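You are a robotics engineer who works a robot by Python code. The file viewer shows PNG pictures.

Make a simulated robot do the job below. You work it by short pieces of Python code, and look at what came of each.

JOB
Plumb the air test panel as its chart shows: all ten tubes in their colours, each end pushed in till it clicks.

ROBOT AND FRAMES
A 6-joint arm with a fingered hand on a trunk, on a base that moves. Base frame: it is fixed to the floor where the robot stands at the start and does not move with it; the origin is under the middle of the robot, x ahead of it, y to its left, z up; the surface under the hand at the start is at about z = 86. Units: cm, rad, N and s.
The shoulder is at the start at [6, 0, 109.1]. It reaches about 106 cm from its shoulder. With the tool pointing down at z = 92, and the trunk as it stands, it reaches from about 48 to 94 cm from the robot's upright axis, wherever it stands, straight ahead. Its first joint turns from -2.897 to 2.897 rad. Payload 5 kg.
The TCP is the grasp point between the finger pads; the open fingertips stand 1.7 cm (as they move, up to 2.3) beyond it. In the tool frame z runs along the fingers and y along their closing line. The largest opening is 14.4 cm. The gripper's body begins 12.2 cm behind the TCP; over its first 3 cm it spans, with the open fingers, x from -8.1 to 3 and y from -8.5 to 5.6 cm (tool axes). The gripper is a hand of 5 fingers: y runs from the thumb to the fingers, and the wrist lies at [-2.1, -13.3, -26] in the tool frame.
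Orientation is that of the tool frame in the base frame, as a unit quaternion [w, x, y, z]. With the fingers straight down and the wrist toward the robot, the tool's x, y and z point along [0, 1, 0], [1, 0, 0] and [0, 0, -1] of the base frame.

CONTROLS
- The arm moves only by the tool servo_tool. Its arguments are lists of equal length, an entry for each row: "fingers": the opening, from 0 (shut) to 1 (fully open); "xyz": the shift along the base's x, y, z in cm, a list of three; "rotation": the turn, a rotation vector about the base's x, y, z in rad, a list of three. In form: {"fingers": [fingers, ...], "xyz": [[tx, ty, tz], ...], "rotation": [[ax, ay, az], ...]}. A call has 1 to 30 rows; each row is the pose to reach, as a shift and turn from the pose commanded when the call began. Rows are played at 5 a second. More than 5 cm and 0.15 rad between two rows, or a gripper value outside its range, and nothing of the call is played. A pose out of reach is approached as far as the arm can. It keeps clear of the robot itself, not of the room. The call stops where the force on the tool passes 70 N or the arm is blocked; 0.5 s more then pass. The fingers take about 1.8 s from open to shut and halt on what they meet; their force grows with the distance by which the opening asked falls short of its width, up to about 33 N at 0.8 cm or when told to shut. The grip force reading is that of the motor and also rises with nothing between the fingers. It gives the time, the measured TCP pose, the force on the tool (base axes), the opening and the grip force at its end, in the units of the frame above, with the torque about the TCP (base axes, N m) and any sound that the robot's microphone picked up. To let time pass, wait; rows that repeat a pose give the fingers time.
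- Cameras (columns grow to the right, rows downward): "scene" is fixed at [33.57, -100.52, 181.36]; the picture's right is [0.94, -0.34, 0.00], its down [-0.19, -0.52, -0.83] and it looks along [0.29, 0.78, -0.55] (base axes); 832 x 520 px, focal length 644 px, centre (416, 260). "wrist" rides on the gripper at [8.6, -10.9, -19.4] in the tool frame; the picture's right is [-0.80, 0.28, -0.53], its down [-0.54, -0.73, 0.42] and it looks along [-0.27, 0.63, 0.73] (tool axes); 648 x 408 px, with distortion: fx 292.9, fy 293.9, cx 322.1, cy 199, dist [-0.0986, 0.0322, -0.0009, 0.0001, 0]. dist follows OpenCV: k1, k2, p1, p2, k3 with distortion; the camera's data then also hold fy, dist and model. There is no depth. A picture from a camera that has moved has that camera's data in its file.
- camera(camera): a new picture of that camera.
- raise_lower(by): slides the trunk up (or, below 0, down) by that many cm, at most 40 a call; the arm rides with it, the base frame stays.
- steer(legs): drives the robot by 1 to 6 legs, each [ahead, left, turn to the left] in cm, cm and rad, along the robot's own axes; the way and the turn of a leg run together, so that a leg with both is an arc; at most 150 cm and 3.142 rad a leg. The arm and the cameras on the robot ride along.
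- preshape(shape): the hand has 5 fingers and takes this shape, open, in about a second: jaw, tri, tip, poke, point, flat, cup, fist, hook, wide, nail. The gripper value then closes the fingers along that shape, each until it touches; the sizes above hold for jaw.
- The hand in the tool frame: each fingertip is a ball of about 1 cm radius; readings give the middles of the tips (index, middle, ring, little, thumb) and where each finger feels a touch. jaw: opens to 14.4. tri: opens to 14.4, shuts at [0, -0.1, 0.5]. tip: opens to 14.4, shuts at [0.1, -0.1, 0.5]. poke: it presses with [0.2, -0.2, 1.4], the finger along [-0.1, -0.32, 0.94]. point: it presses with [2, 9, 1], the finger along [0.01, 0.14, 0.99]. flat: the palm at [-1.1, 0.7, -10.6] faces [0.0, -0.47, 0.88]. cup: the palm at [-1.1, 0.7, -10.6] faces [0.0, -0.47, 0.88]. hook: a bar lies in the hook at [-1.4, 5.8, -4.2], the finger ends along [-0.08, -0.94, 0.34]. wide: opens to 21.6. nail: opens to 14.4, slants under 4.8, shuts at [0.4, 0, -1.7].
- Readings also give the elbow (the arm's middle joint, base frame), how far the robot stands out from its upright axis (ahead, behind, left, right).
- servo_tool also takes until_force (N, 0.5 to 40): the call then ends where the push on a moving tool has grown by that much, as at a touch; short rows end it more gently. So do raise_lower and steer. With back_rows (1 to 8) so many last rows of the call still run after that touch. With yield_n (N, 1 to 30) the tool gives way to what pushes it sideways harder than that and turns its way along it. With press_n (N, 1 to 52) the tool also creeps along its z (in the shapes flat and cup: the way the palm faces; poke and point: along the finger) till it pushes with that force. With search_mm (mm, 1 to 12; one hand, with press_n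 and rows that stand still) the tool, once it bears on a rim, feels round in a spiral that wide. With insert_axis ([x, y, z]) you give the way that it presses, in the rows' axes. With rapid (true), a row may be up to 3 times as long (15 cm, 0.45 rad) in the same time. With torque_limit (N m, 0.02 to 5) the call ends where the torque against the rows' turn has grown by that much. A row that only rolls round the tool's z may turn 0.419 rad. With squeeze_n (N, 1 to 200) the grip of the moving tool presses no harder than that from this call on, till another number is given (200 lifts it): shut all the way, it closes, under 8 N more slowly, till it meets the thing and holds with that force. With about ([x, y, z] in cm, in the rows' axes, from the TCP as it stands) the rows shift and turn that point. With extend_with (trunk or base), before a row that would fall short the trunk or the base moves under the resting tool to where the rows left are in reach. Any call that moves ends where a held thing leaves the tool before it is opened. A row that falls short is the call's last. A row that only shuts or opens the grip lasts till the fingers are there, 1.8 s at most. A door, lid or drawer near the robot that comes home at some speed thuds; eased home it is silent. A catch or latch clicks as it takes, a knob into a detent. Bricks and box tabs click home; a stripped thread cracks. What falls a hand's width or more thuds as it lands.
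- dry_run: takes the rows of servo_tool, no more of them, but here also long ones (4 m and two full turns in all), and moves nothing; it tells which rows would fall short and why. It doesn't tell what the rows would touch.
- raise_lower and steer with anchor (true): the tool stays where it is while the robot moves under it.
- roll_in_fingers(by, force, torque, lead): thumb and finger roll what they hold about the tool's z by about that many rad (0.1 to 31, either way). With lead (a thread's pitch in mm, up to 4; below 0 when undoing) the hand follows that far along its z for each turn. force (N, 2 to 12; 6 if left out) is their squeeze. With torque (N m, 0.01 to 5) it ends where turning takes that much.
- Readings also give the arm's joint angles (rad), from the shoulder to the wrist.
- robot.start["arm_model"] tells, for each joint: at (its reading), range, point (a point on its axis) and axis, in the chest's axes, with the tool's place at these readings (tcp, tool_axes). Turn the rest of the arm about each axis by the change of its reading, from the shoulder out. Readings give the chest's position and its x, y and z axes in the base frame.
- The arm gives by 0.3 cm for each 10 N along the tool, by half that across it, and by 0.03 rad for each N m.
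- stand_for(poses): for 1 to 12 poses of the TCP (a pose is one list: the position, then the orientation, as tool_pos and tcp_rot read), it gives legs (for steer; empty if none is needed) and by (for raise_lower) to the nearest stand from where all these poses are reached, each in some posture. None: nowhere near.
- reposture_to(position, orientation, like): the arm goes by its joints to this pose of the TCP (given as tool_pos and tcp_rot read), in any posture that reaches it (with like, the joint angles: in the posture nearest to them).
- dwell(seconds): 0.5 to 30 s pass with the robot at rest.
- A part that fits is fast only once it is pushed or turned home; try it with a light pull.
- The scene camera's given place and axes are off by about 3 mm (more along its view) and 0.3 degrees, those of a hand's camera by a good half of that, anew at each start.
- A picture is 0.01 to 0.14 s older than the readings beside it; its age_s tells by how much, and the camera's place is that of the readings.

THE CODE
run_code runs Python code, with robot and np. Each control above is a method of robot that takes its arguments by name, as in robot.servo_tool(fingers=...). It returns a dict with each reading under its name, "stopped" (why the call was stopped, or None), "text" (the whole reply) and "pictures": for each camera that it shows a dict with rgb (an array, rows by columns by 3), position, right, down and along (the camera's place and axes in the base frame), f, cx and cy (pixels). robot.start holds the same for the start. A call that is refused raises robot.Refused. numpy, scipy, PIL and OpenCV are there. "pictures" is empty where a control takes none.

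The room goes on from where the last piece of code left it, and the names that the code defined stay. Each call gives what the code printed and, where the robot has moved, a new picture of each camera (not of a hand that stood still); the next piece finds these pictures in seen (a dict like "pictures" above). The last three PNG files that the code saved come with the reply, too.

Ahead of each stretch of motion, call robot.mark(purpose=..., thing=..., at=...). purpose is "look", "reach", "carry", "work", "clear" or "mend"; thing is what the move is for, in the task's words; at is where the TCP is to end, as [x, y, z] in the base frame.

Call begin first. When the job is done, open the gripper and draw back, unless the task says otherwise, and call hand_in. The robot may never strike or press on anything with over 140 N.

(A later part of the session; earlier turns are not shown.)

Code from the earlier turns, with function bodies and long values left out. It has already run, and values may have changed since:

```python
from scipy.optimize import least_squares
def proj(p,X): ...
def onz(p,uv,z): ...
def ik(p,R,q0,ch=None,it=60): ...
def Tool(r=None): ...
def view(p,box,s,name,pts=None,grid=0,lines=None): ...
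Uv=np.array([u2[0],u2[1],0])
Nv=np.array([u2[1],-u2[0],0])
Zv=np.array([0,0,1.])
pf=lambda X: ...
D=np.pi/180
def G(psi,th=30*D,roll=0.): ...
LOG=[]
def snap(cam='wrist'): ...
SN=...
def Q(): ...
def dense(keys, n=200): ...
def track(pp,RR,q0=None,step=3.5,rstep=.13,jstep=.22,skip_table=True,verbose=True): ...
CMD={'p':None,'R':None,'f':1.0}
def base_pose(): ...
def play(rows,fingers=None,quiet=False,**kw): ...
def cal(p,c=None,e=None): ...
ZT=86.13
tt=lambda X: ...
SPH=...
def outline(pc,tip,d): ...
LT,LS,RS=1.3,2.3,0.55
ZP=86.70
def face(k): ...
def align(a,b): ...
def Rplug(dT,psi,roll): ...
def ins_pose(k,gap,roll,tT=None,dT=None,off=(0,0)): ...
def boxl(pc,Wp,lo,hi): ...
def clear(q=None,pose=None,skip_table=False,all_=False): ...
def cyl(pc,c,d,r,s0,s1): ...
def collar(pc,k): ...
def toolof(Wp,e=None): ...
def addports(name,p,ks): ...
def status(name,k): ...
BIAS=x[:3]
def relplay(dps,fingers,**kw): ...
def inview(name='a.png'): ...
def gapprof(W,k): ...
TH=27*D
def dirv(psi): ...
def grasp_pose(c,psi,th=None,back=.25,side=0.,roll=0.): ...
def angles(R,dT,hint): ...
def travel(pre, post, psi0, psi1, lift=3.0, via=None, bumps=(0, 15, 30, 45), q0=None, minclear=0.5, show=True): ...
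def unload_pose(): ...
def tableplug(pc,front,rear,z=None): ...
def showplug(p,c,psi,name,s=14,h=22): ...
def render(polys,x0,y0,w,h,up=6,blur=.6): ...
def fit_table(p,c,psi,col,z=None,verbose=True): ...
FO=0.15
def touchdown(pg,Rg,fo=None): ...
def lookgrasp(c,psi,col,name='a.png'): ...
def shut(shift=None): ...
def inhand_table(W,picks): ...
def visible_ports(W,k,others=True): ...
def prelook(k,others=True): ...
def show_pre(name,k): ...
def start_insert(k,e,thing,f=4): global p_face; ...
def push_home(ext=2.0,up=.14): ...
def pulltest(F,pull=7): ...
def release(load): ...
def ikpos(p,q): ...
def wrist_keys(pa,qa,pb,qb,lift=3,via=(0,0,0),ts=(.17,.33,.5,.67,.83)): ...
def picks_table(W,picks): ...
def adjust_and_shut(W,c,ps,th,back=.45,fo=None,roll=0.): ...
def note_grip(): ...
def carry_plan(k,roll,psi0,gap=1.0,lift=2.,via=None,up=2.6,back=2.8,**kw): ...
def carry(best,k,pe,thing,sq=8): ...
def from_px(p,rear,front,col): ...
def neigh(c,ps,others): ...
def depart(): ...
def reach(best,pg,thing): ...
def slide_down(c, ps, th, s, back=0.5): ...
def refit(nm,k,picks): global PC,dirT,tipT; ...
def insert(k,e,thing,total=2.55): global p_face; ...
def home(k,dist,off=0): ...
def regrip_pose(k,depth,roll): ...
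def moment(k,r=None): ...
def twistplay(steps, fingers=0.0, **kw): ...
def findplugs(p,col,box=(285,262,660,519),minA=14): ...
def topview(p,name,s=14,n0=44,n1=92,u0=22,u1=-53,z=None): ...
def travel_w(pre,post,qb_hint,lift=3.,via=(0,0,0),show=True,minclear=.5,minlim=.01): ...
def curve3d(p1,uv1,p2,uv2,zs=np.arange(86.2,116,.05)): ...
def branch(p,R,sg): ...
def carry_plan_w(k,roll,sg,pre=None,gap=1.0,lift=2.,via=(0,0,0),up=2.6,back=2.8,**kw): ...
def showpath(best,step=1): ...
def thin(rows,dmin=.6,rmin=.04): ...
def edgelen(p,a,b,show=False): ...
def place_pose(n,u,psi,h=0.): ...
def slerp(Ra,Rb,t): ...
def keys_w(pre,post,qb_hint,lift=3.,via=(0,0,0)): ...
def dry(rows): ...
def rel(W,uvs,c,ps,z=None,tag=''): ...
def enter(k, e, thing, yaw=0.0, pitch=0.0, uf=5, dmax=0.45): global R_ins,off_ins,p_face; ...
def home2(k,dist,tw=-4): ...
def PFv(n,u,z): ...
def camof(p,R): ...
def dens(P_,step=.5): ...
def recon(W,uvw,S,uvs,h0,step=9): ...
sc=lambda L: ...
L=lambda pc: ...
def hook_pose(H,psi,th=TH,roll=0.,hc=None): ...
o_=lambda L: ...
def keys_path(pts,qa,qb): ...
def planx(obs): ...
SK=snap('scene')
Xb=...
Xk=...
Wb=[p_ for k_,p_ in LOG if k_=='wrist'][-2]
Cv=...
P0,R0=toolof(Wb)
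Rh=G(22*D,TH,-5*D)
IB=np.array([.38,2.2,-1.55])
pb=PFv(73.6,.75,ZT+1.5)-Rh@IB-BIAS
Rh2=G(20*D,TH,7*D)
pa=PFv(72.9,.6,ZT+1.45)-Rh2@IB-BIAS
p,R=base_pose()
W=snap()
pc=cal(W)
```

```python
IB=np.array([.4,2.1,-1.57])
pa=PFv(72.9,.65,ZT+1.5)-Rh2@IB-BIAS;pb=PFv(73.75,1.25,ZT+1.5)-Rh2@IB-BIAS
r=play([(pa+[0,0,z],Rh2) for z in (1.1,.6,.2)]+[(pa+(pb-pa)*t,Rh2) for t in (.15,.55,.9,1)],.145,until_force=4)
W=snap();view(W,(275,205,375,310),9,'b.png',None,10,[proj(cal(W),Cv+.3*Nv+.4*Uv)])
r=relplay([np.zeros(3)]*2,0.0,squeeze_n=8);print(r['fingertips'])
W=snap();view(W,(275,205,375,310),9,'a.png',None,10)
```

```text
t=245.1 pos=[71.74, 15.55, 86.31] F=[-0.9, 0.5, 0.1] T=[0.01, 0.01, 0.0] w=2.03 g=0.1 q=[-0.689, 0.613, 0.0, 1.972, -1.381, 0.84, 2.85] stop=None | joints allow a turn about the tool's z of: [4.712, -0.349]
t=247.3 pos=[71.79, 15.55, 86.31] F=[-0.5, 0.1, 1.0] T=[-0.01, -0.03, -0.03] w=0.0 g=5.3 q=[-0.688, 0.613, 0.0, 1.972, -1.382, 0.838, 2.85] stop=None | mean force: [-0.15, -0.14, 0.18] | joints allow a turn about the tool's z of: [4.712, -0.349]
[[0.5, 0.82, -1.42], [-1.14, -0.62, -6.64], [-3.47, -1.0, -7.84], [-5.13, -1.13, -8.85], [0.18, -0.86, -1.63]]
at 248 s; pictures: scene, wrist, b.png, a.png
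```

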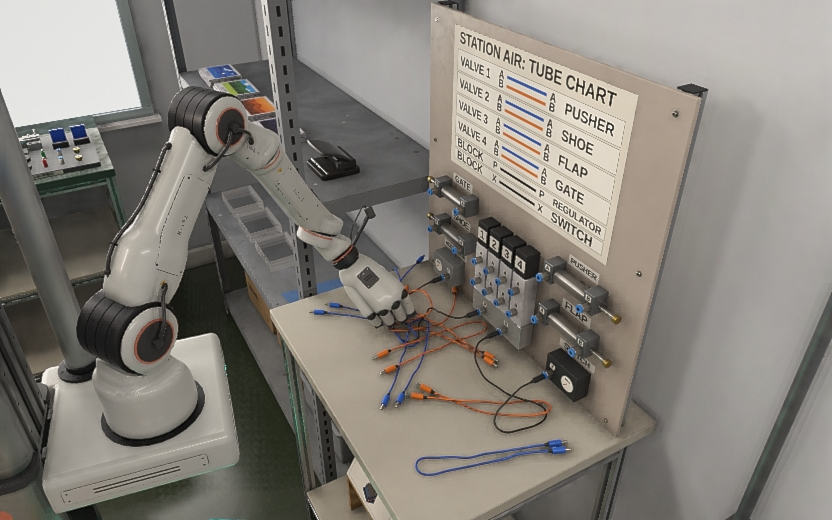

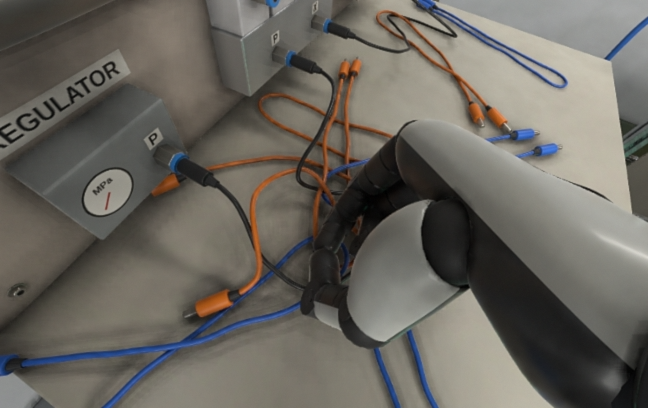

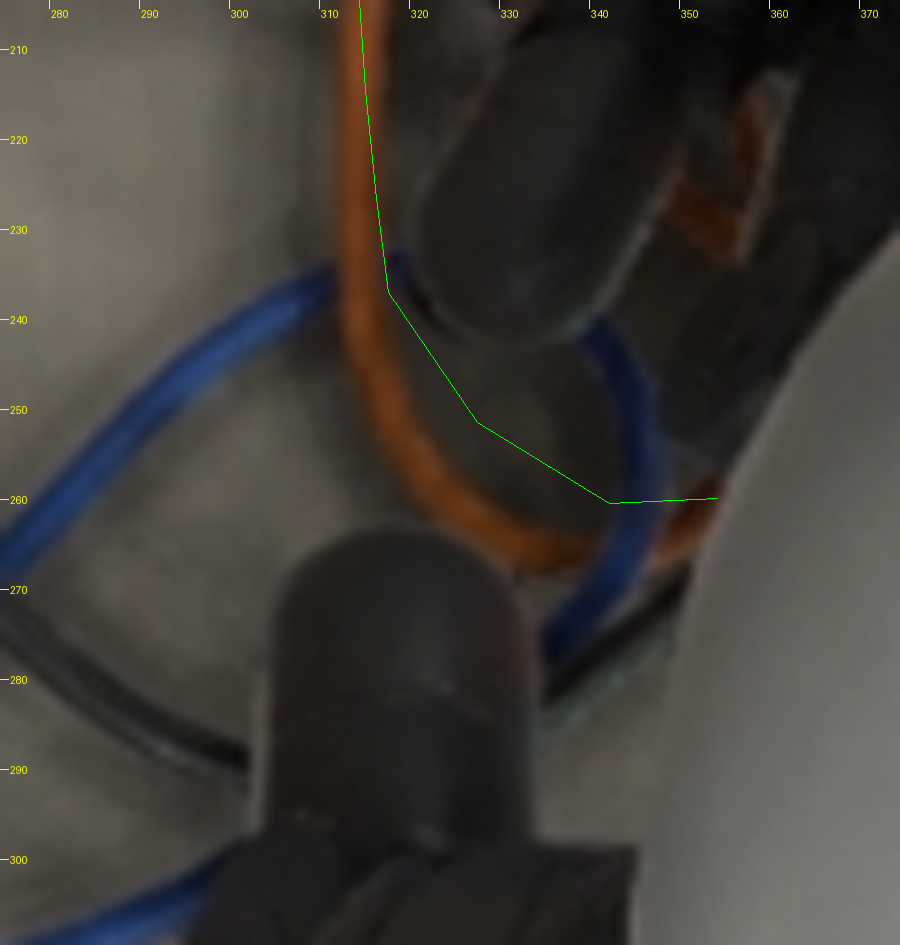

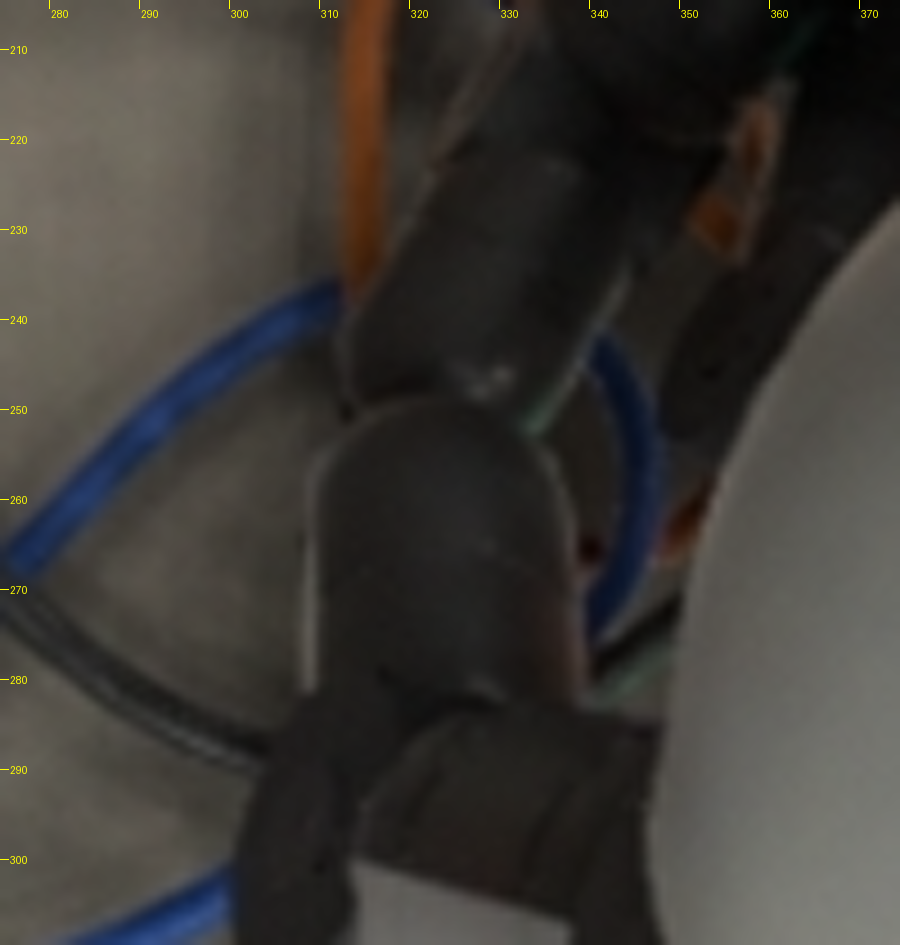

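```python
Wb=[p_ for k_,p_ in LOG if k_=='wrist'][-2];pc=cal(Wb)
for uv,h in [((330,252),.35),((315,237),.54),((318,252),.5),((325,262),.45),((335,266),.3),((346,255),.5),((336,238),.2),((322,233),.2),((338,275),.5),((300,289),1.2),((318,288),.9)]: print(uv,pf(onz(pc,uv,ZT+h)).round(2))
I=onz(pc,(329,251),ZT+.4);I[2]=ZT+.95
Rh3=G(20*D,TH,5*D);IB=np.array([.45,1.8,-1.6]);pa=I-Rh3@IB-BIAS
print(pf(pa+BIAS+Rh3@np.array([.35,-1.9,-1.72])),pa-Tool()[0])
p,R=base_pose()
r=play([(p+[0,0,.15],R),(pa+[0,0,.75],Rh3),(pa+[0,0,.6],Rh3)],[.1,.12,.12])
r=play([(pa+[0,0,z],Rh3) for z in np.arange(.4,-.5,-.15)],.12,until_force=4)
W=snap();view(W,(275,205,375,310),9,'b.png',None,10);print(r['fingertips'])
```

```text
(330, 252) [73.03  2.55 86.48]
(315, 237) [74.69  2.07 86.67]
(318, 252) [73.86  3.09 86.63]
(325, 262) [72.98  3.54 86.58]
(335, 266) [72.15  3.39 86.43]
(346, 255) [71.77  2.21 86.63]
(336, 238) [73.16  1.13 86.33]
(322, 233) [74.4   1.31 86.33]
(338, 275) [71.61  4.   86.63]
(300, 289) [73.56  6.54 87.33]
(318, 288) [72.47  5.75 87.03]
[72.32  6.13 87.46] [-0.58  0.81 -0.73]
t=250.7 pos=[71.22, 16.42, 86.12] F=[0.1, 0.3, 0.4] T=[0.04, -0.01, -0.02] w=1.75 g=0.0 q=[-0.726, 0.63, 0.0, 1.96, -1.395, 0.892, 2.852] stop=None | joints allow a turn about the tool's z of: [4.538, -0.524]
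t=252.3 pos=[71.24, 16.43, 85.87] F=[1.4, -0.2, 1.5] T=[-0.02, 0.02, -0.02] w=1.74 g=0.1 q=[-0.726, 0.637, 0.0, 1.958, -1.398, 0.888, 2.861] stop=stopped in row 5: the force on the tool changed by as much as was asked; the commanded pose now lies on the row's line, as far along as the tool got | joints allow a turn about the tool's z of: [4.538, -0.524] | stopped in row 5: the force on the tool changed by as much as was asked; the commanded pose now lies on the row's line, as far along as the tool got
[[0.48, 1.86, -1.59], [-1.21, -0.6, -6.67], [-3.45, -1.01, -7.87], [-5.11, -1.23, -8.8], [0.31, -2.08, -1.83]]
at 252 s; pictures: scene, wrist, b.png
```

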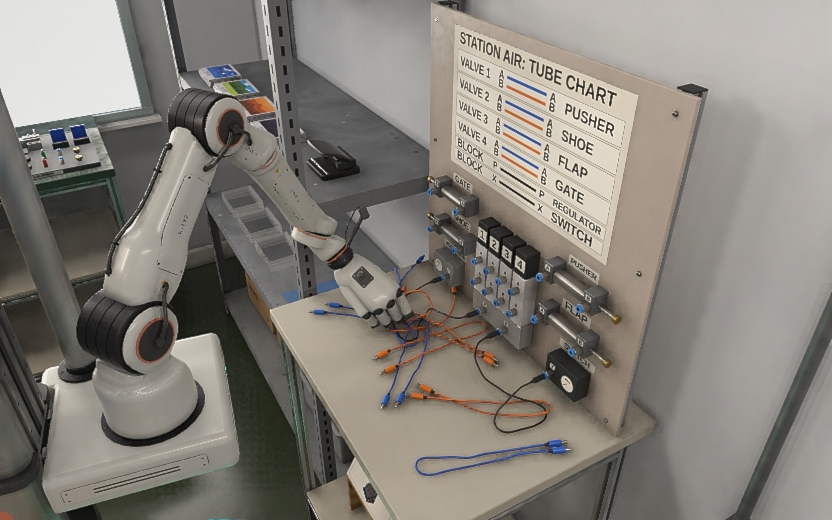

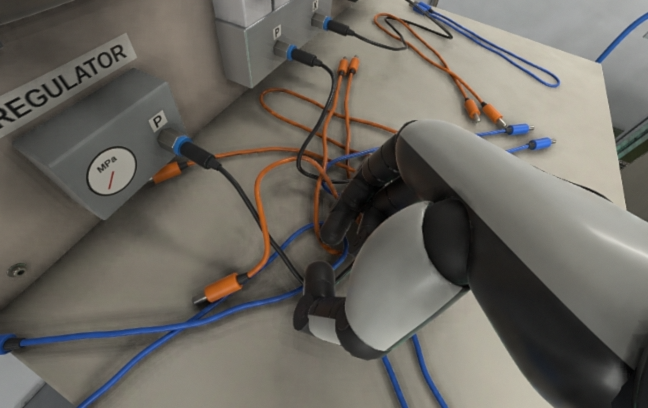

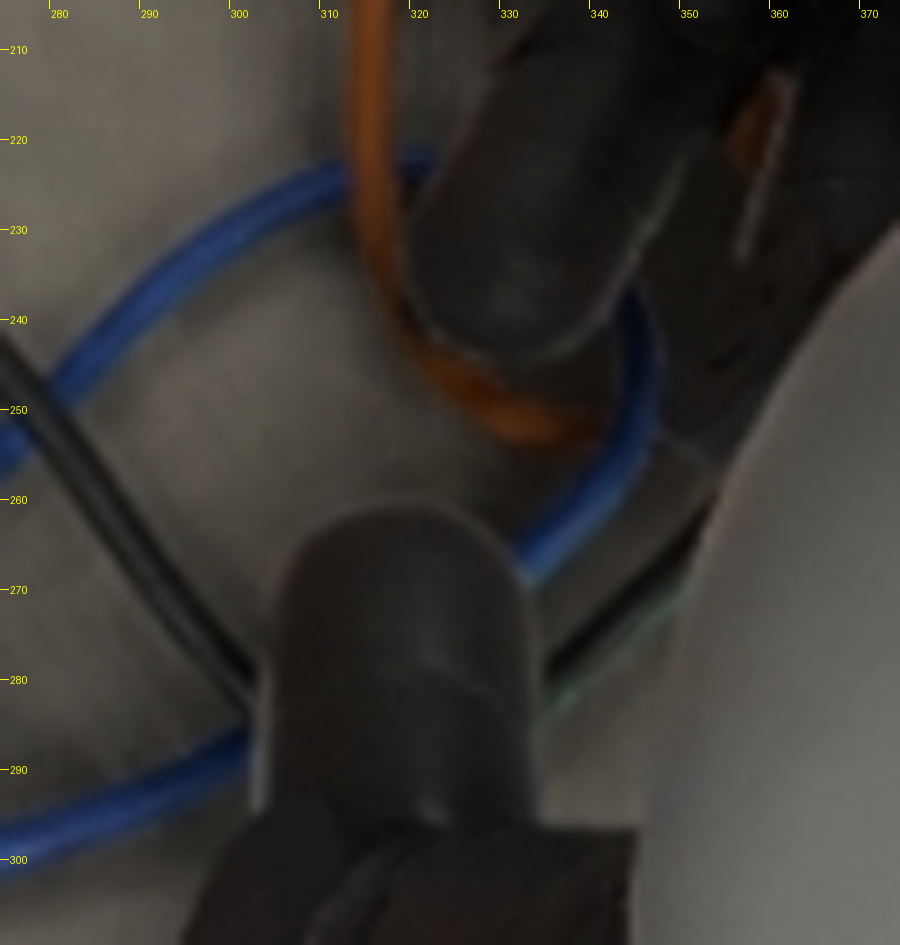

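```python
p,R=Tool();Rn=G(48*D,22*D,12*D);hov=PFv(77,6.5,93.5)
rows,info=track(*dense([(p,R),(p+[0,0,2.5],R),(PFv(74,5,93),slerp(R,Rn,.6)),(hov,Rn)]),step=2.5)
assert info['ok'] and info['clear'][0]>.5
robot.mark(purpose='reach',thing='orange tube end (for SHOE B)',at=PFv(81,9,87).tolist());CMD['p']=None
r=play(rows,FO)
W=snap();W['tool']=toolof(W);S=snap('scene');view(W,(200,190,380,340),7,'a.png',None,10)
view(S,(375,255,470,345),12,'b.png',None,10)
```

```text
{'ok': True, 'n': 8, 'lim': 0.14, 'minj6': 0.52, 'clear': (1.2, 'table:lit'), 'qend': array([-0.54,  0.46,  0.  ,  1.92, -0.98,  0.52,  2.03])}
t=254.4 pos=[74.88, 19.13, 93.32] F=[-0.3, -0.6, 0.7] T=[-0.04, 0.01, -0.01] w=2.21 g=0.1 q=[-0.541, 0.456, 0.0, 1.925, -0.988, 0.515, 2.04] stop=None | joints allow a turn about the tool's z of: [2.967, -0.175]
at 254 s; pictures: scene, wrist, a.png, b.png
```

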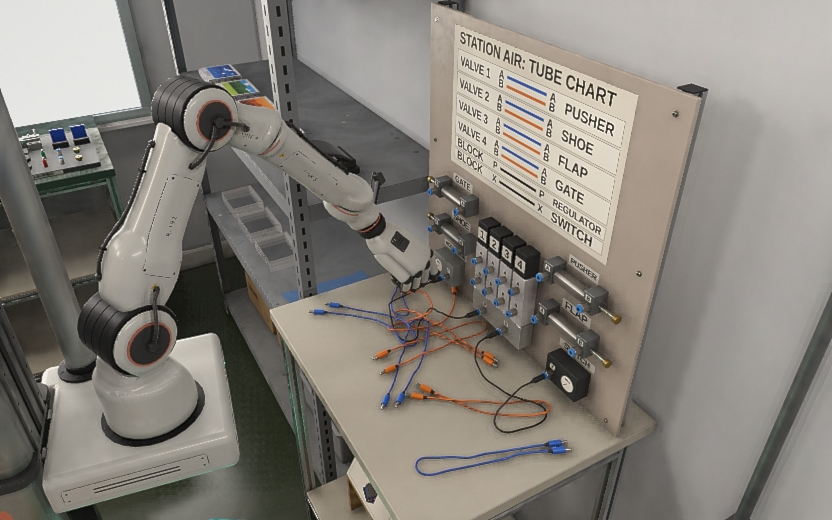

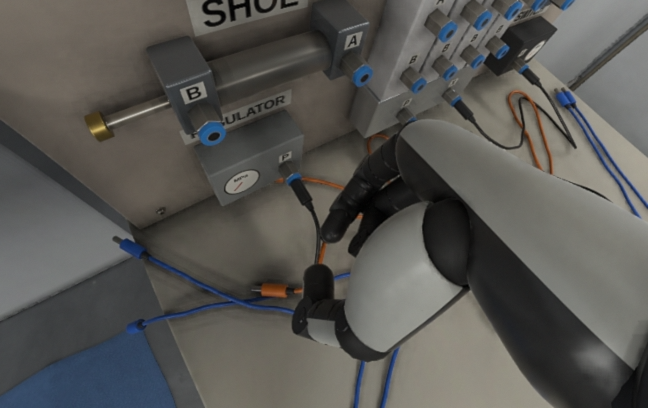

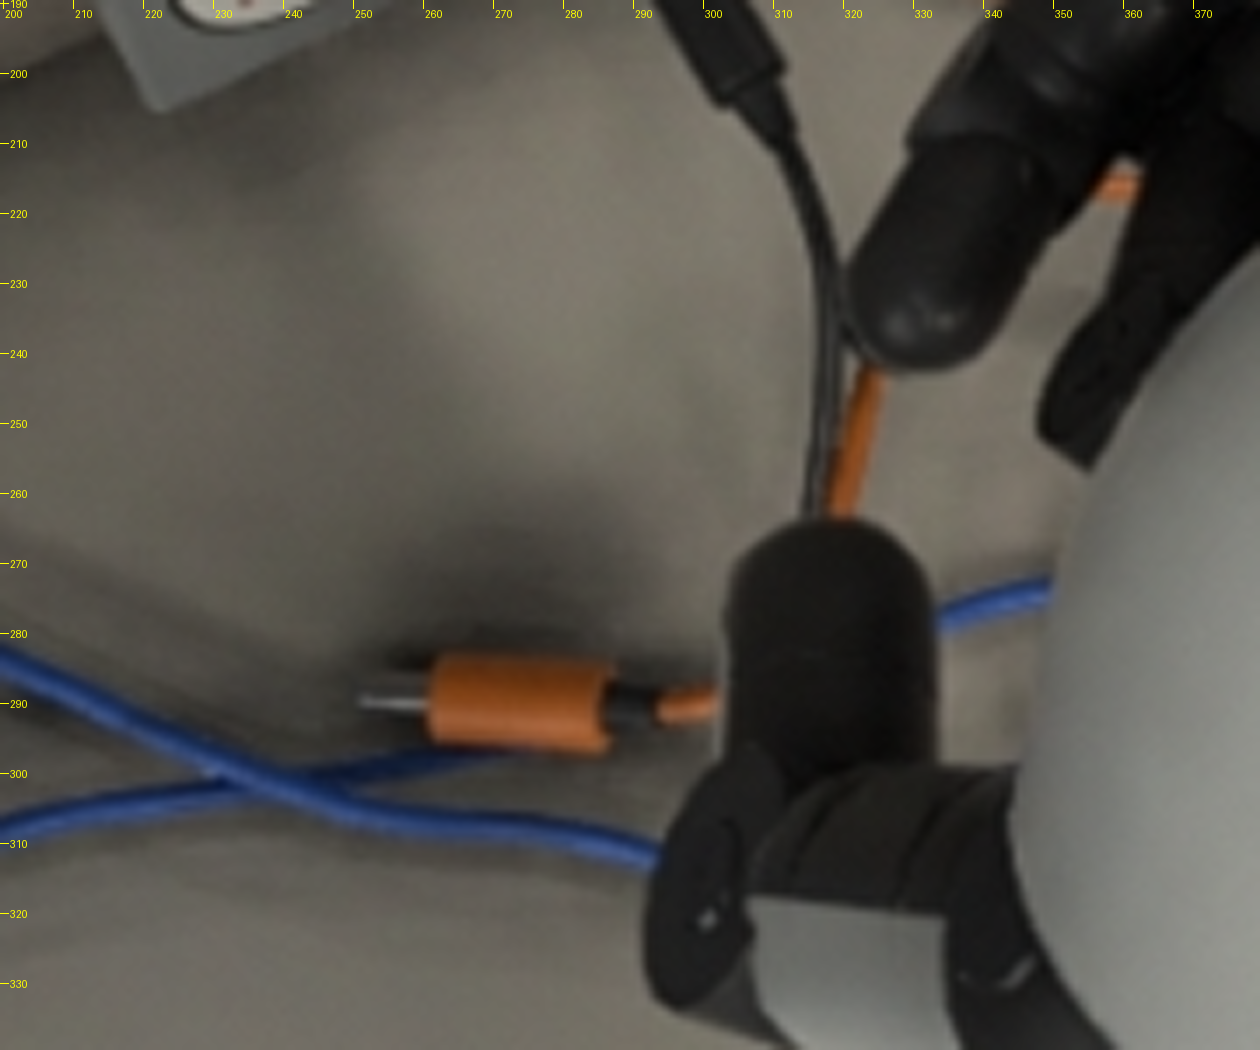

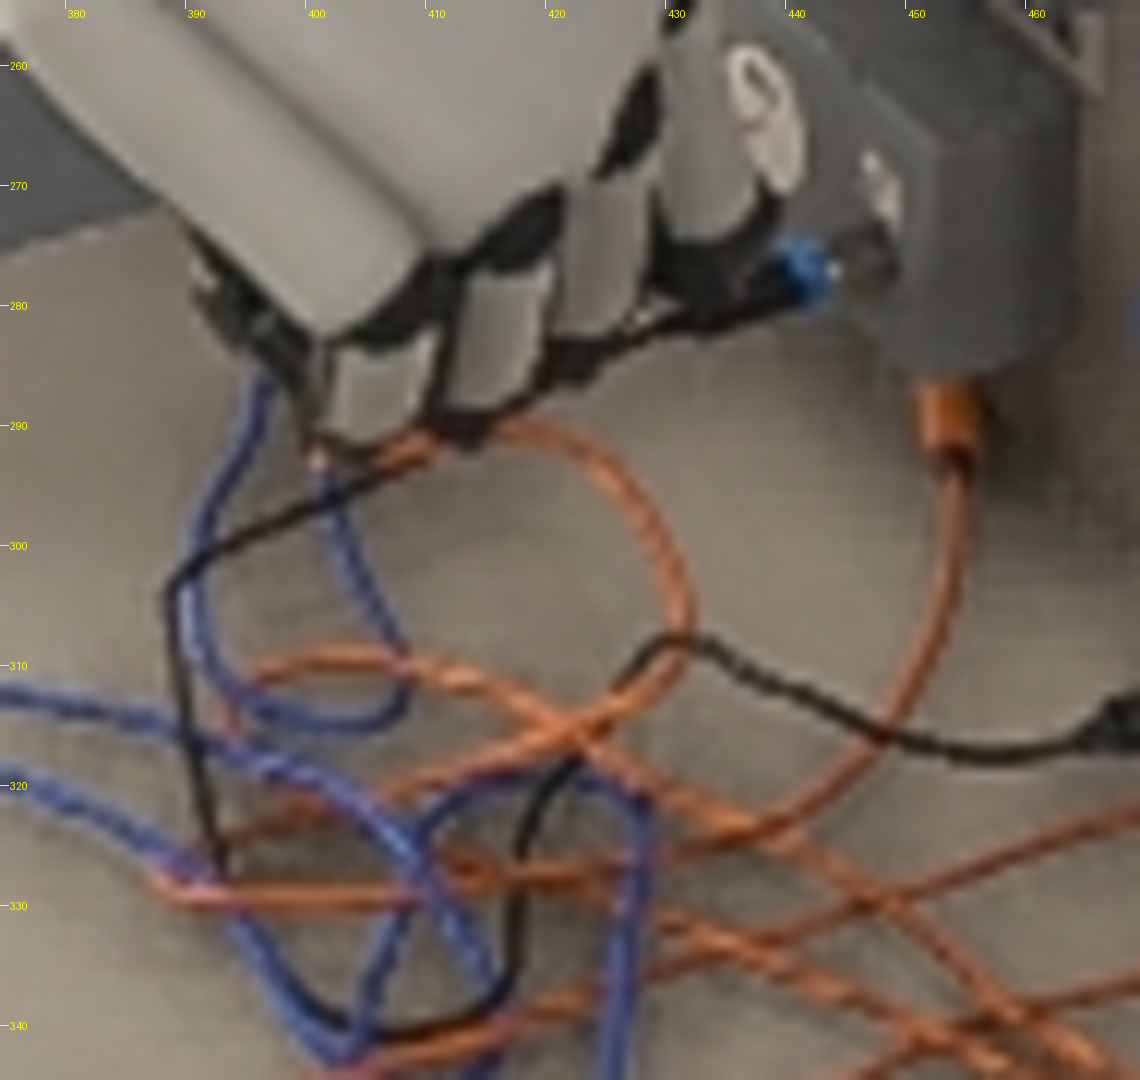

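```python
pc=cal(W);picks=[(0,(250.3,289.7)),(LT,(261.5,289.5)),(3.6,(286,290)),(4.4,(293.7,290.7))]
def fit3(pc,picks,pit,ztip=None):
    def mk(x):
        d=np.array([np.cos(x[2])*np.cos(pit),np.sin(x[2])*np.cos(pit),-np.sin(pit)]);z=max(ZT+.3*np.cos(pit),ZT+.56*np.cos(pit)-1.3*np.sin(pit)) if ztip is None else ztip
        return np.array([x[0],x[1],z]),d
    X=onz(pc,picks[0][1],ZP);Y=onz(pc,picks[-1][1],ZP)
    s=least_squares(lambda x:np.concatenate([proj(pc,mk(x)[0]-s_*mk(x)[1])-uv for s_,uv in picks]),[X[0],X[1],np.arctan2(*(X-Y)[1::-1])]);t,d=mk(s.x);return t,d,s.x[2],np.sqrt(np.mean(s.fun**2))
for pit in (0,10,15,20,25,30,35,40):
    t,d,ps,e_=fit3(pc,picks,pit*D);v=t-3.6*d-pc['position'];v/=np.linalg.norm(v);print(pit,pf(t).round(2),pf(t-2.9*d).round(2),'psi %.1f res %.2f tilt %.0f'%(ps/D,e_,np.arcsin(d@v)/D))
view(W,(240,275,305,312),18,'a.png',None,5,outline(pc,*fit3(pc,picks,25*D)[:2]))
```

```text
0 [79.08 12.52 86.69] [77.53 10.07 86.69] psi 67.0 res 0.60 tilt -1
10 [79.1  12.48 86.46] [77.51 10.11 86.96] psi 65.6 res 0.49 tilt 10
15 [79.08 12.45 86.42] [77.49 10.14 87.17] psi 65.0 res 0.50 tilt 15
20 [79.04 12.4  86.41] [77.47 10.17 87.4 ] psi 64.4 res 0.65 tilt 20
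25 [78.99 12.33 86.4 ] [77.46 10.2  87.63] psi 63.7 res 0.98 tilt 25
30 [78.93 12.26 86.39] [77.44 10.23 87.84] psi 63.2 res 1.44 tilt 30
35 [78.86 12.17 86.38] [77.44 10.27 88.04] psi 62.6 res 2.02 tilt 35
40 [78.78 12.07 86.36] [77.43 10.3  88.22] psi 62.2 res 2.70 tilt 40
at 254 s; pictures: a.png
```

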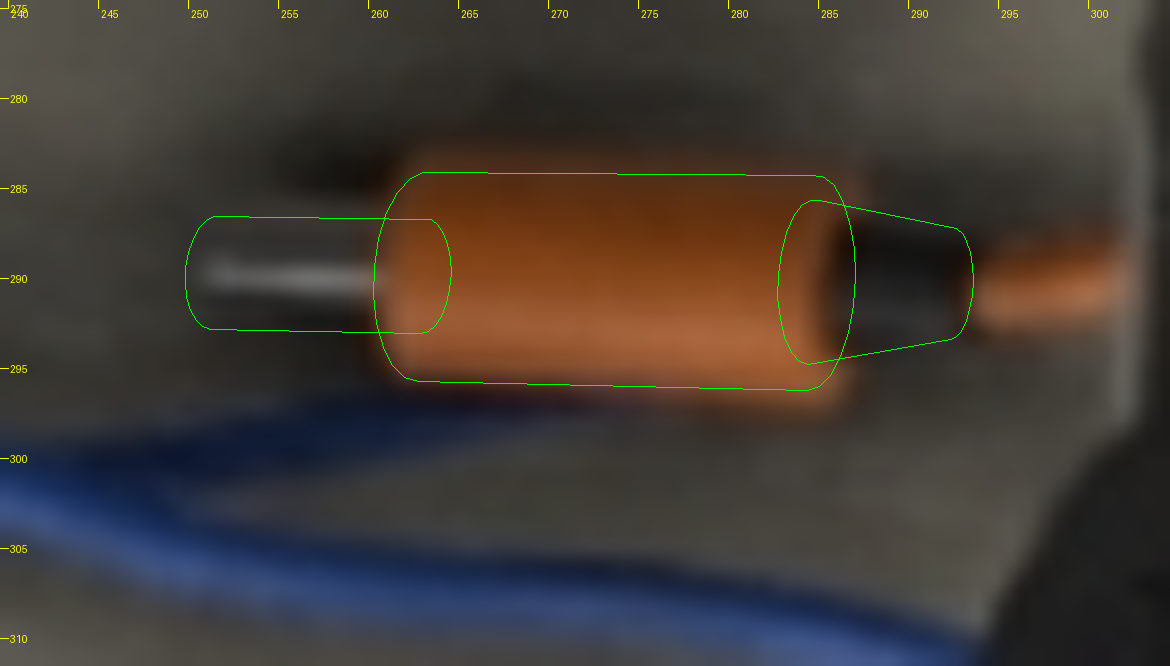

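```python
t,d,ps1,_=fit3(pc,picks,17*D);Hh=t-2.95*d;th=15*D
Rg=G(ps1+2*D,th,6*D);pg=Hh-Rg@np.array([.35,-.1,-1.45])-BIAS
print(pf(pg),clear(ik(pg,Rg,Q())[0],all_=True,skip_table=True))
for s_ in ([.42,2.1,-1.6],[.35,-2.2,-1.7]): print(pf(pg+BIAS+Rg@np.array(s_)).round(2))
p,R=base_pose()
rows,info=track(*dense([(p,R),(pg+[0,0,4.]-.5*dirv(ps1),slerp(R,Rg,.8)),(pg+[0,0,1.6],Rg)]),step=2.)
if info['ok'] and info['clear'][0]>.3:
    r=play(rows,.14)
    W=snap();W['tool']=toolof(W);view(W,(265,205,375,305),10,'a.png',None,10,outline(cal(W),t,d))
```

```text
[77.26 10.08 85.75] [(0.3, 'reg:kn1'), (2.0, 'table:thb2'), (3.6, 'board:cam'), (3.7, 'parts:kn1')]
[79.33  8.94 87.21]
[75.69 11.17 87.74]
{'ok': True, 'n': 6, 'lim': 0.65, 'minj6': 0.43, 'clear': (1.3, 'reg:kn1'), 'qend': array([-0.59,  0.62,  0.  ,  1.85, -1.21,  0.43,  1.98])}
t=256.1 pos=[74.56, 22.74, 87.37] F=[-1.5, 1.4, 3.5] T=[-0.28, -0.16, 0.09] w=2.0 g=0.1 q=[-0.593, 0.609, 0.0, 1.859, -1.241, 0.435, 2.004] stop=None | touch: [[-0.6, 7.01, -5.32], -, -, -, -] | joints allow a turn about the tool's z of: [3.142, -0.175]
at 256 s; pictures: scene, wrist, a.png
```

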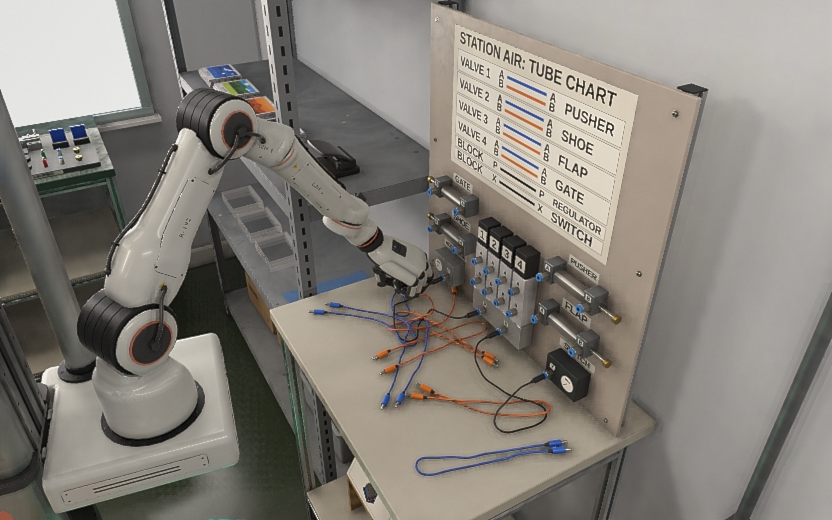

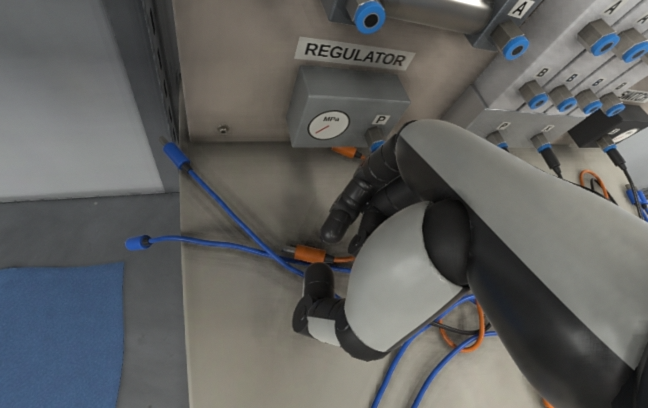

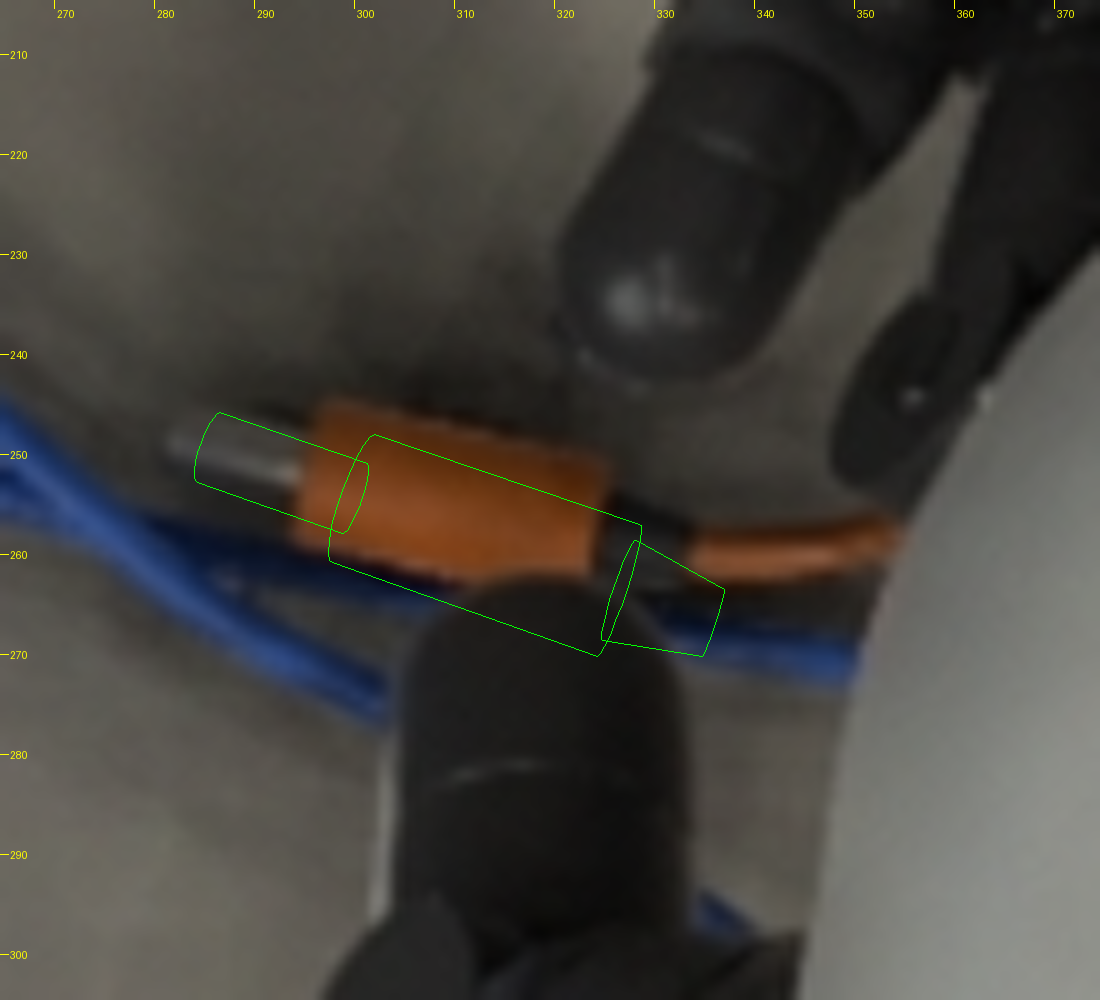

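```python
P0,R0=toolof(W);print(pf(P0+R0@np.array([-.6,7.01,-5.32])),pf(face('reg')))
print(np.c_[SPH].round(1)[:8],SN[:8])
pc=cal(W);picks=[(0,(280.8,249)),(LT,(294.5,252)),(3.6,(324.3,257.8)),(4.4,(333.5,260.3))]
for pit in (5,10,15,20):
    t,d,ps,e_=fit3(pc,picks,pit*D);print(pit,pf(t).round(2),pf(t-2.9*d).round(2),'psi %.1f res %.2f'%(ps/D,e_))
t,d,ps1,_=fit3(pc,picks,12*D);Hh=t-2.95*d
for ps_ in (40,48,56,64):
  for th_ in (15,25):
    for ro in (0,6):
        Rg=G(ps_*D,th_*D,ro*D);pg=Hh-Rg@np.array([.35,-.1,-1.35])-BIAS
        X=pf(pg+BIAS+Rg@np.array([0,6.,-5.7]));f=pf(face('reg'));dd=np.hypot(np.hypot(X[1]-f[1],X[2]-f[2]),max(0,82.3-X[0]))-1.2-.5
        print(ps_,th_,ro,X.round(1),'gap %.1f'%dd,clear(pose=(pg,Rg),skip_table=True,all_=True)[:2])
```

```text
[82.66  4.54 91.73] [85.08  4.01 91.83]
[[  0.2   1.6  -1.6   1. ]
 [  0.2  -1.6  -1.9   1. ]
 [  0.3   3.2  -3.3   1.1]
 [  1.    4.5  -8.    2. ]
 [ -3.    4.   -8.    2.2]
 [ -6.5   3.5 -10.    1.8]
 [ -6.3   3.1  -5.7   1.1]
 [ -1.4   2.5  -4.2   1.1]] ['idx', 'thb', 'idx2', 'kn1', 'kn2', 'kn4', 'lit', 'mid']
5 [79.09 12.85 86.57] [78.   10.17 86.83] psi 77.3 res 0.79
10 [79.13 12.83 86.46] [77.97 10.22 86.96] psi 75.5 res 0.69
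15 [79.14 12.82 86.42] [77.92 10.3  87.17] psi 73.6 res 0.64
20 [79.14 12.81 86.41] [77.86 10.4  87.4 ] psi 71.6 res 0.66
40 15 0 [79.8  4.2 91.1] gap 0.9 [(-0.1, 'board:cam'), (0.8, 'post:wrist')]
40 15 6 [80.   3.9 90.5] gap 1.0 [(0.7, 'reg:kn1'), (1.7, 'board:cam')]
40 25 0 [79.2  3.9 90.8] gap 1.6 [(1.2, 'table:thb2'), (1.7, 'board:cam')]
40 25 6 [79.4  3.5 90.2] gap 1.7 [(1.2, 'table:lit'), (1.5, 'reg:kn1')]
48 15 0 [80.6  4.5 91.1] gap 0.2 [(0.4, 'board:cam'), (1.0, 'reg:kn1')]
48 15 6 [80.8  4.2 90.5] gap 0.3 [(0.2, 'reg:kn1'), (1.9, 'table:thb2')]
48 25 0 [80.   4.1 90.8] gap 0.8 [(1.2, 'table:thb2'), (1.4, 'reg:kn1')]
48 25 6 [80.3  3.8 90.2] gap 0.9 [(0.8, 'reg:kn1'), (1.2, 'table:lit')]
56 15 0 [81.4  4.9 91.1] gap -0.2 [(0.8, 'reg:kn1'), (1.1, 'board:cam')]
56 15 6 [81.6  4.7 90.5] gap -0.1 [(-0.1, 'reg:kn1'), (1.9, 'table:thb2')]
56 25 0 [80.9  4.4 90.8] gap 0.1 [(0.8, 'reg:kn1'), (1.2, 'table:thb2')]
56 25 6 [81.1  4.2 90.2] gap 0.3 [(0.1, 'reg:kn1'), (1.2, 'table:lit')]
64 15 0 [82.1  5.5 91.1] gap -0.1 [(0.8, 'reg:kn1'), (1.4, 'table:thb2')]
64 15 6 [82.4  5.2 90.5] gap 0.1 [(0.0, 'reg:kn1'), (1.9, 'table:thb2')]
64 25 0 [81.7  4.9 90.8] gap -0.2 [(0.4, 'reg:kn1'), (1.2, 'table:thb2')]
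64 25 6 [81.9  4.7 90.2] gap 0.1 [(-0.4, 'reg:kn1'), (1.2, 'table:lit')]
at 256 s; pictures: none, as the robot has not moved
```

```python
SPH=np.vstack([SPH,[0,5.9,-5.7,1.2]]);SN.insert(len(SPH)-1,'pip');print(SN)
Rg=G(47*D,20*D,3*D);pg=Hh-Rg@np.array([.35,-.1,-1.35])-BIAS
print(clear(ik(pg,Rg,Q())[0],all_=True,skip_table=True),pg)
p,R=base_pose()
rows=[(p+(pg+[0,0,1.5]-p)*t+[0,0,.3*np.sin(np.pi*t)],slerp(R,Rg,t)) for t in (.25,.55,.85,1)]
r=play(rows,.14)
r=play([(pg+[0,0,z],Rg) for z in np.arange(1.1,-.35,-.2)],.14,until_force=3)
W=snap();W['tool']=toolof(W);view(W,(265,205,375,305),10,'a.png',None,10,outline(cal(W),t,d));print(r['fingertips'])
```

```text
['idx', 'thb', 'idx2', 'kn1', 'kn2', 'kn4', 'lit', 'mid', 'thb2', 'thb3', 'palm1', 'palm2', 'carp', 'wrist', 'cam', 'pip', 'fa1', 'fa2', 'fa3', 'fa4']
[(0.8, 'reg:pip'), (1.6, 'table:thb2'), (2.2, 'board:cam'), (4.1, 'post:wrist')] [75.15 22.86 85.61]
t=257.7 pos=[75.17, 23.06, 87.19] F=[-3.2, 5.9, 4.4] T=[-0.53, -0.36, 0.1] w=1.95 g=0.0 q=[-0.688, 0.656, 0.0, 1.834, -1.412, 0.691, 2.421] stop=None | touch: [[0.57, 7.29, -4.92], -, -, -, -] | joints allow a turn about the tool's z of: [2.618, -0.698]
t=258.8 pos=[74.97, 23.07, 87.05] F=[-3.8, 4.7, 3.2] T=[-0.37, -0.31, 0.06] w=2.04 g=0.1 q=[-0.695, 0.661, 0.0, 1.836, -1.435, 0.705, 2.44] stop=stopped in row 3: the force on the tool changed by as much as was asked; the commanded pose now lies on the row's line, as far along as the tool got | touch: [[0.63, 7.37, -5.0], -, -, -, -] | joints allow a turn about the tool's z of: [2.618, -0.698] | stopped in row 3: the force on the tool changed by as much as was asked; the commanded pose now lies on the row's line, as far along as the tool got
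[[0.42, 2.01, -1.64], [-1.29, -0.53, -6.73], [-3.45, -1.01, -7.87], [-5.11, -1.23, -8.8], [0.31, -2.15, -1.79]]
at 259 s; pictures: scene, wrist, a.png
```

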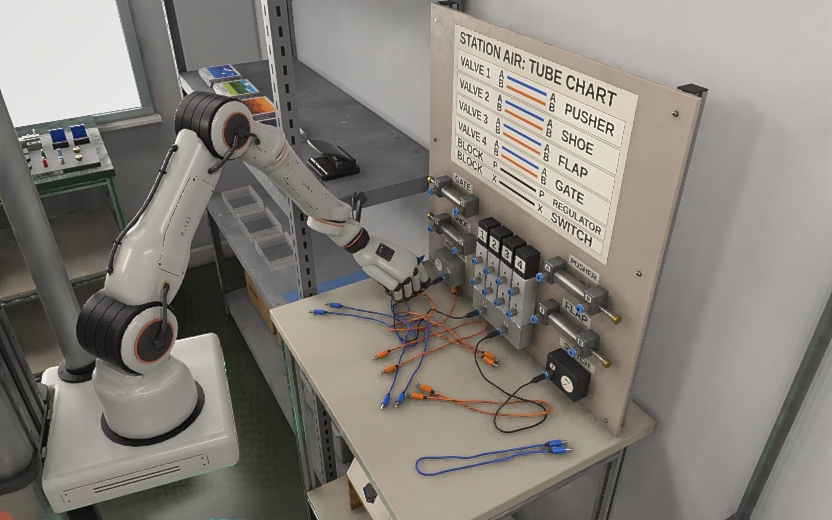

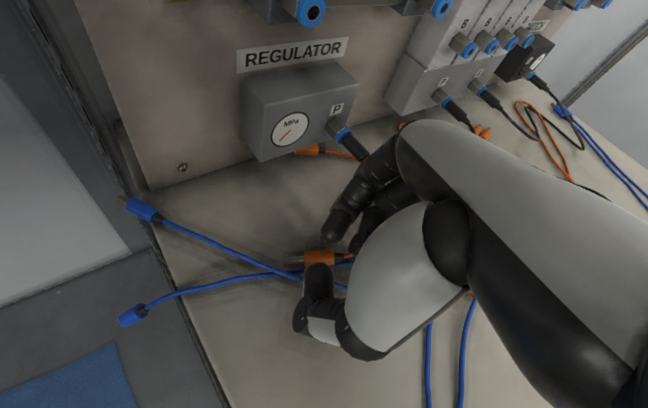

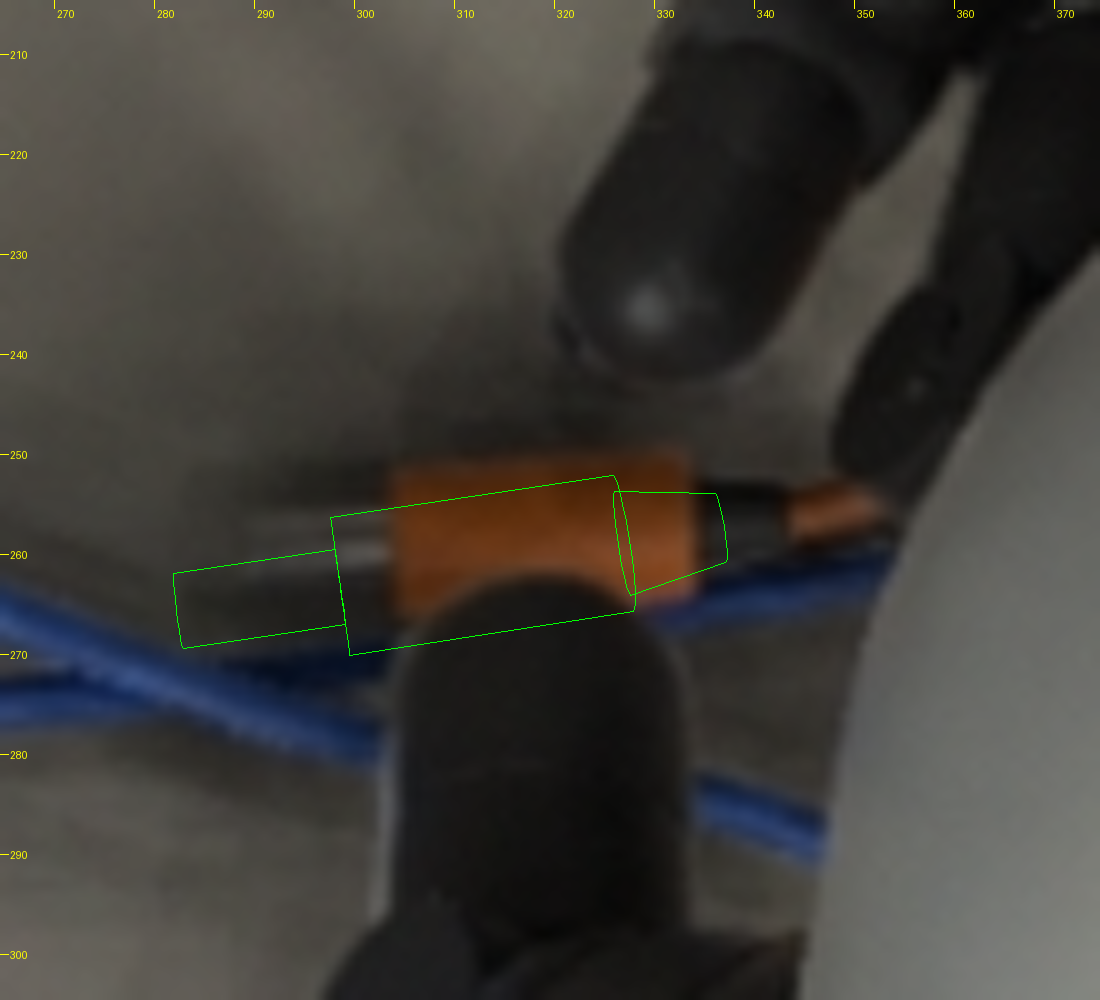

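```python
P0,R0=toolof(W);print(pf(P0+R0@np.array([.6,7.33,-4.96])))
SPH[15]=[.3,6.15,-5.5,1.3];SPH[2]=[.3,3.8,-3.2,1.1]
pc=cal(W);picks=[(0,(289,259.7)),(LT,(303.8,258.7)),(3.6,(334,257)),(4.4,(343.5,256))]
for pit in (5,12,20):
    t,d,ps,e_=fit3(pc,picks,pit*D);print(pit,pf(t).round(2),pf(t-2.9*d).round(2),'psi %.1f res %.2f'%(ps/D,e_))
t,d,ps1,_=fit3(pc,picks,10*D);Hh=t-2.95*d
def gapreg(pg,Rg):
    X=pf(pg+BIAS+Rg@SPH[15,:3]);f=pf(face('reg'));return X.round(1),round(np.hypot(np.hypot(X[1]-f[1],X[2]-f[2]),max(0,81.3-X[0]))-1.3-.35,1)
print('now',gapreg(*Tool()))
for sh in (0,1,2):
  for ps_ in (38,46,55,64):
    Rg=G(ps_*D,24*D,2*D);pg=Hh-Rg@np.array([.35,-.1,-1.35])-BIAS+sh*np.cross(Zv,dirv(ps1))
    print(sh,ps_,gapreg(pg,Rg),clear(pose=(pg,Rg),skip_table=True,all_=True)[:3])
```

```text
[81.6   3.73 91.76]
5 [79.27 12.12 86.57] [77.93  9.56 86.83] psi 72.0 res 0.79
12 [79.32 12.1  86.42] [77.89  9.65 87.03] psi 69.3 res 0.56
20 [79.32 12.1  86.41] [77.81  9.83 87.4 ] psi 65.8 res 0.46
now (array([80.5,  4.6, 92.2]), np.float64(-0.6))
0 38 (array([79.4,  3.1, 90.5]), np.float64(0.8)) [(1.3, 'table:thb2'), (1.7, 'reg:pip'), (2.5, 'board:wrist')]
0 46 (array([80.3,  3.4, 90.5]), np.float64(0.1)) [(0.8, 'reg:pip'), (1.3, 'table:thb2'), (3.3, 'board:cam')]
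0 55 (array([81.2,  3.9, 90.5]), np.float64(-0.3)) [(-0.1, 'reg:pip'), (1.3, 'table:thb2'), (4.4, 'board:cam')]
0 64 (array([82.1,  4.5, 90.5]), np.float64(-0.3)) [(-0.4, 'reg:pip'), (1.3, 'table:thb2'), (3.6, 'parts:pip')]
1 38 (array([78.5,  3.6, 90.5]), np.float64(1.4)) [(1.3, 'table:thb2'), (2.0, 'board:wrist'), (2.0, 'post:wrist')]
1 46 (array([79.4,  3.9, 90.5]), np.float64(0.7)) [(1.3, 'table:thb2'), (1.6, 'reg:pip'), (2.8, 'board:cam')]
1 55 (array([80.3,  4.4, 90.5]), np.float64(0.0)) [(0.7, 'reg:pip'), (1.3, 'table:thb2'), (3.9, 'board:cam')]
1 64 (array([81.2,  5. , 90.5]), np.float64(-0.0)) [(0.1, 'reg:pip'), (1.3, 'table:thb2'), (4.5, 'parts:pip')]
2 38 (array([77.7,  4.1, 90.5]), np.float64(2.2)) [(1.3, 'table:thb2'), (1.5, 'board:wrist'), (1.5, 'post:wrist')]
2 46 (array([78.5,  4.4, 90.5]), np.float64(1.4)) [(1.3, 'table:thb2'), (2.3, 'board:cam'), (2.4, 'reg:pip')]
2 55 (array([79.5,  4.9, 90.5]), np.float64(0.8)) [(1.3, 'table:thb2'), (1.6, 'reg:pip'), (3.4, 'board:cam')]
2 64 (array([80.3,  5.4, 90.5]), np.float64(0.5)) [(1.0, 'reg:pip'), (1.3, 'table:thb2'), (4.6, 'board:cam')]
at 259 s; pictures: none, as the robot has not moved
```

```python
t,d,ps1,_=fit3(pc,picks,15*D);Hh=t-2.95*d
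Rg=G(38*D,22*D,2*D);pg=Hh-Rg@np.array([.35,.05,-1.35])-BIAS
print(clear(ik(pg,Rg,Q())[0],all_=True,skip_table=True),pg,gapreg(pg,Rg))
CMD['p']=None;p,R=base_pose()
rows=[(p+(pg+[0,0,1.5]-p)*t_+[0,0,.3*np.sin(np.pi*t_)],slerp(R,Rg,t_)) for t_ in (.35,.75,1)]
r=play(rows,.14)
r=play([(pg+[0,0,z],Rg) for z in np.arange(1.1,-.35,-.2)],.14,until_force=3.5)
W=snap();W['tool']=toolof(W);view(W,(265,205,375,305),10,'a.png',None,10,outline(cal(W),t,d));print(r['fingertips'])
```

```text
[(1.5, 'reg:pip'), (1.6, 'table:thb2'), (2.0, 'board:wrist'), (2.0, 'post:wrist')] [75.11 22.44 85.77] (array([79.4,  3.4, 90.8]), np.float64(0.6))
t=259.9 pos=[75.27, 22.33, 87.25] F=[-0.7, 2.7, 1.3] T=[-0.19, -0.05, 0.11] w=2.13 g=0.1 q=[-0.702, 0.674, 0.0, 1.805, -1.351, 0.787, 2.482] stop=None | joints allow a turn about the tool's z of: [2.443, -0.873]
t=262.4 pos=[75.24, 22.13, 85.62] F=[-1.3, 0.4, 1.8] T=[-0.06, -0.08, -0.05] w=2.02 g=0.1 q=[-0.702, 0.707, 0.0, 1.798, -1.375, 0.775, 2.527] stop=stopped in row 8: the force on the tool changed by as much as was asked; the commanded pose now lies on the row's line, as far along as the tool got | joints allow a turn about the tool's z of: [2.443, -0.698] | stopped in row 8: the force on the tool changed by as much as was asked; the commanded pose now lies on the row's line, as far along as the tool got
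[[0.45, 2.03, -1.57], [-1.29, -0.53, -6.73], [-3.45, -1.01, -7.87], [-5.11, -1.23, -8.8], [0.31, -2.15, -1.79]]
at 263 s; pictures: scene, wrist, a.png
```

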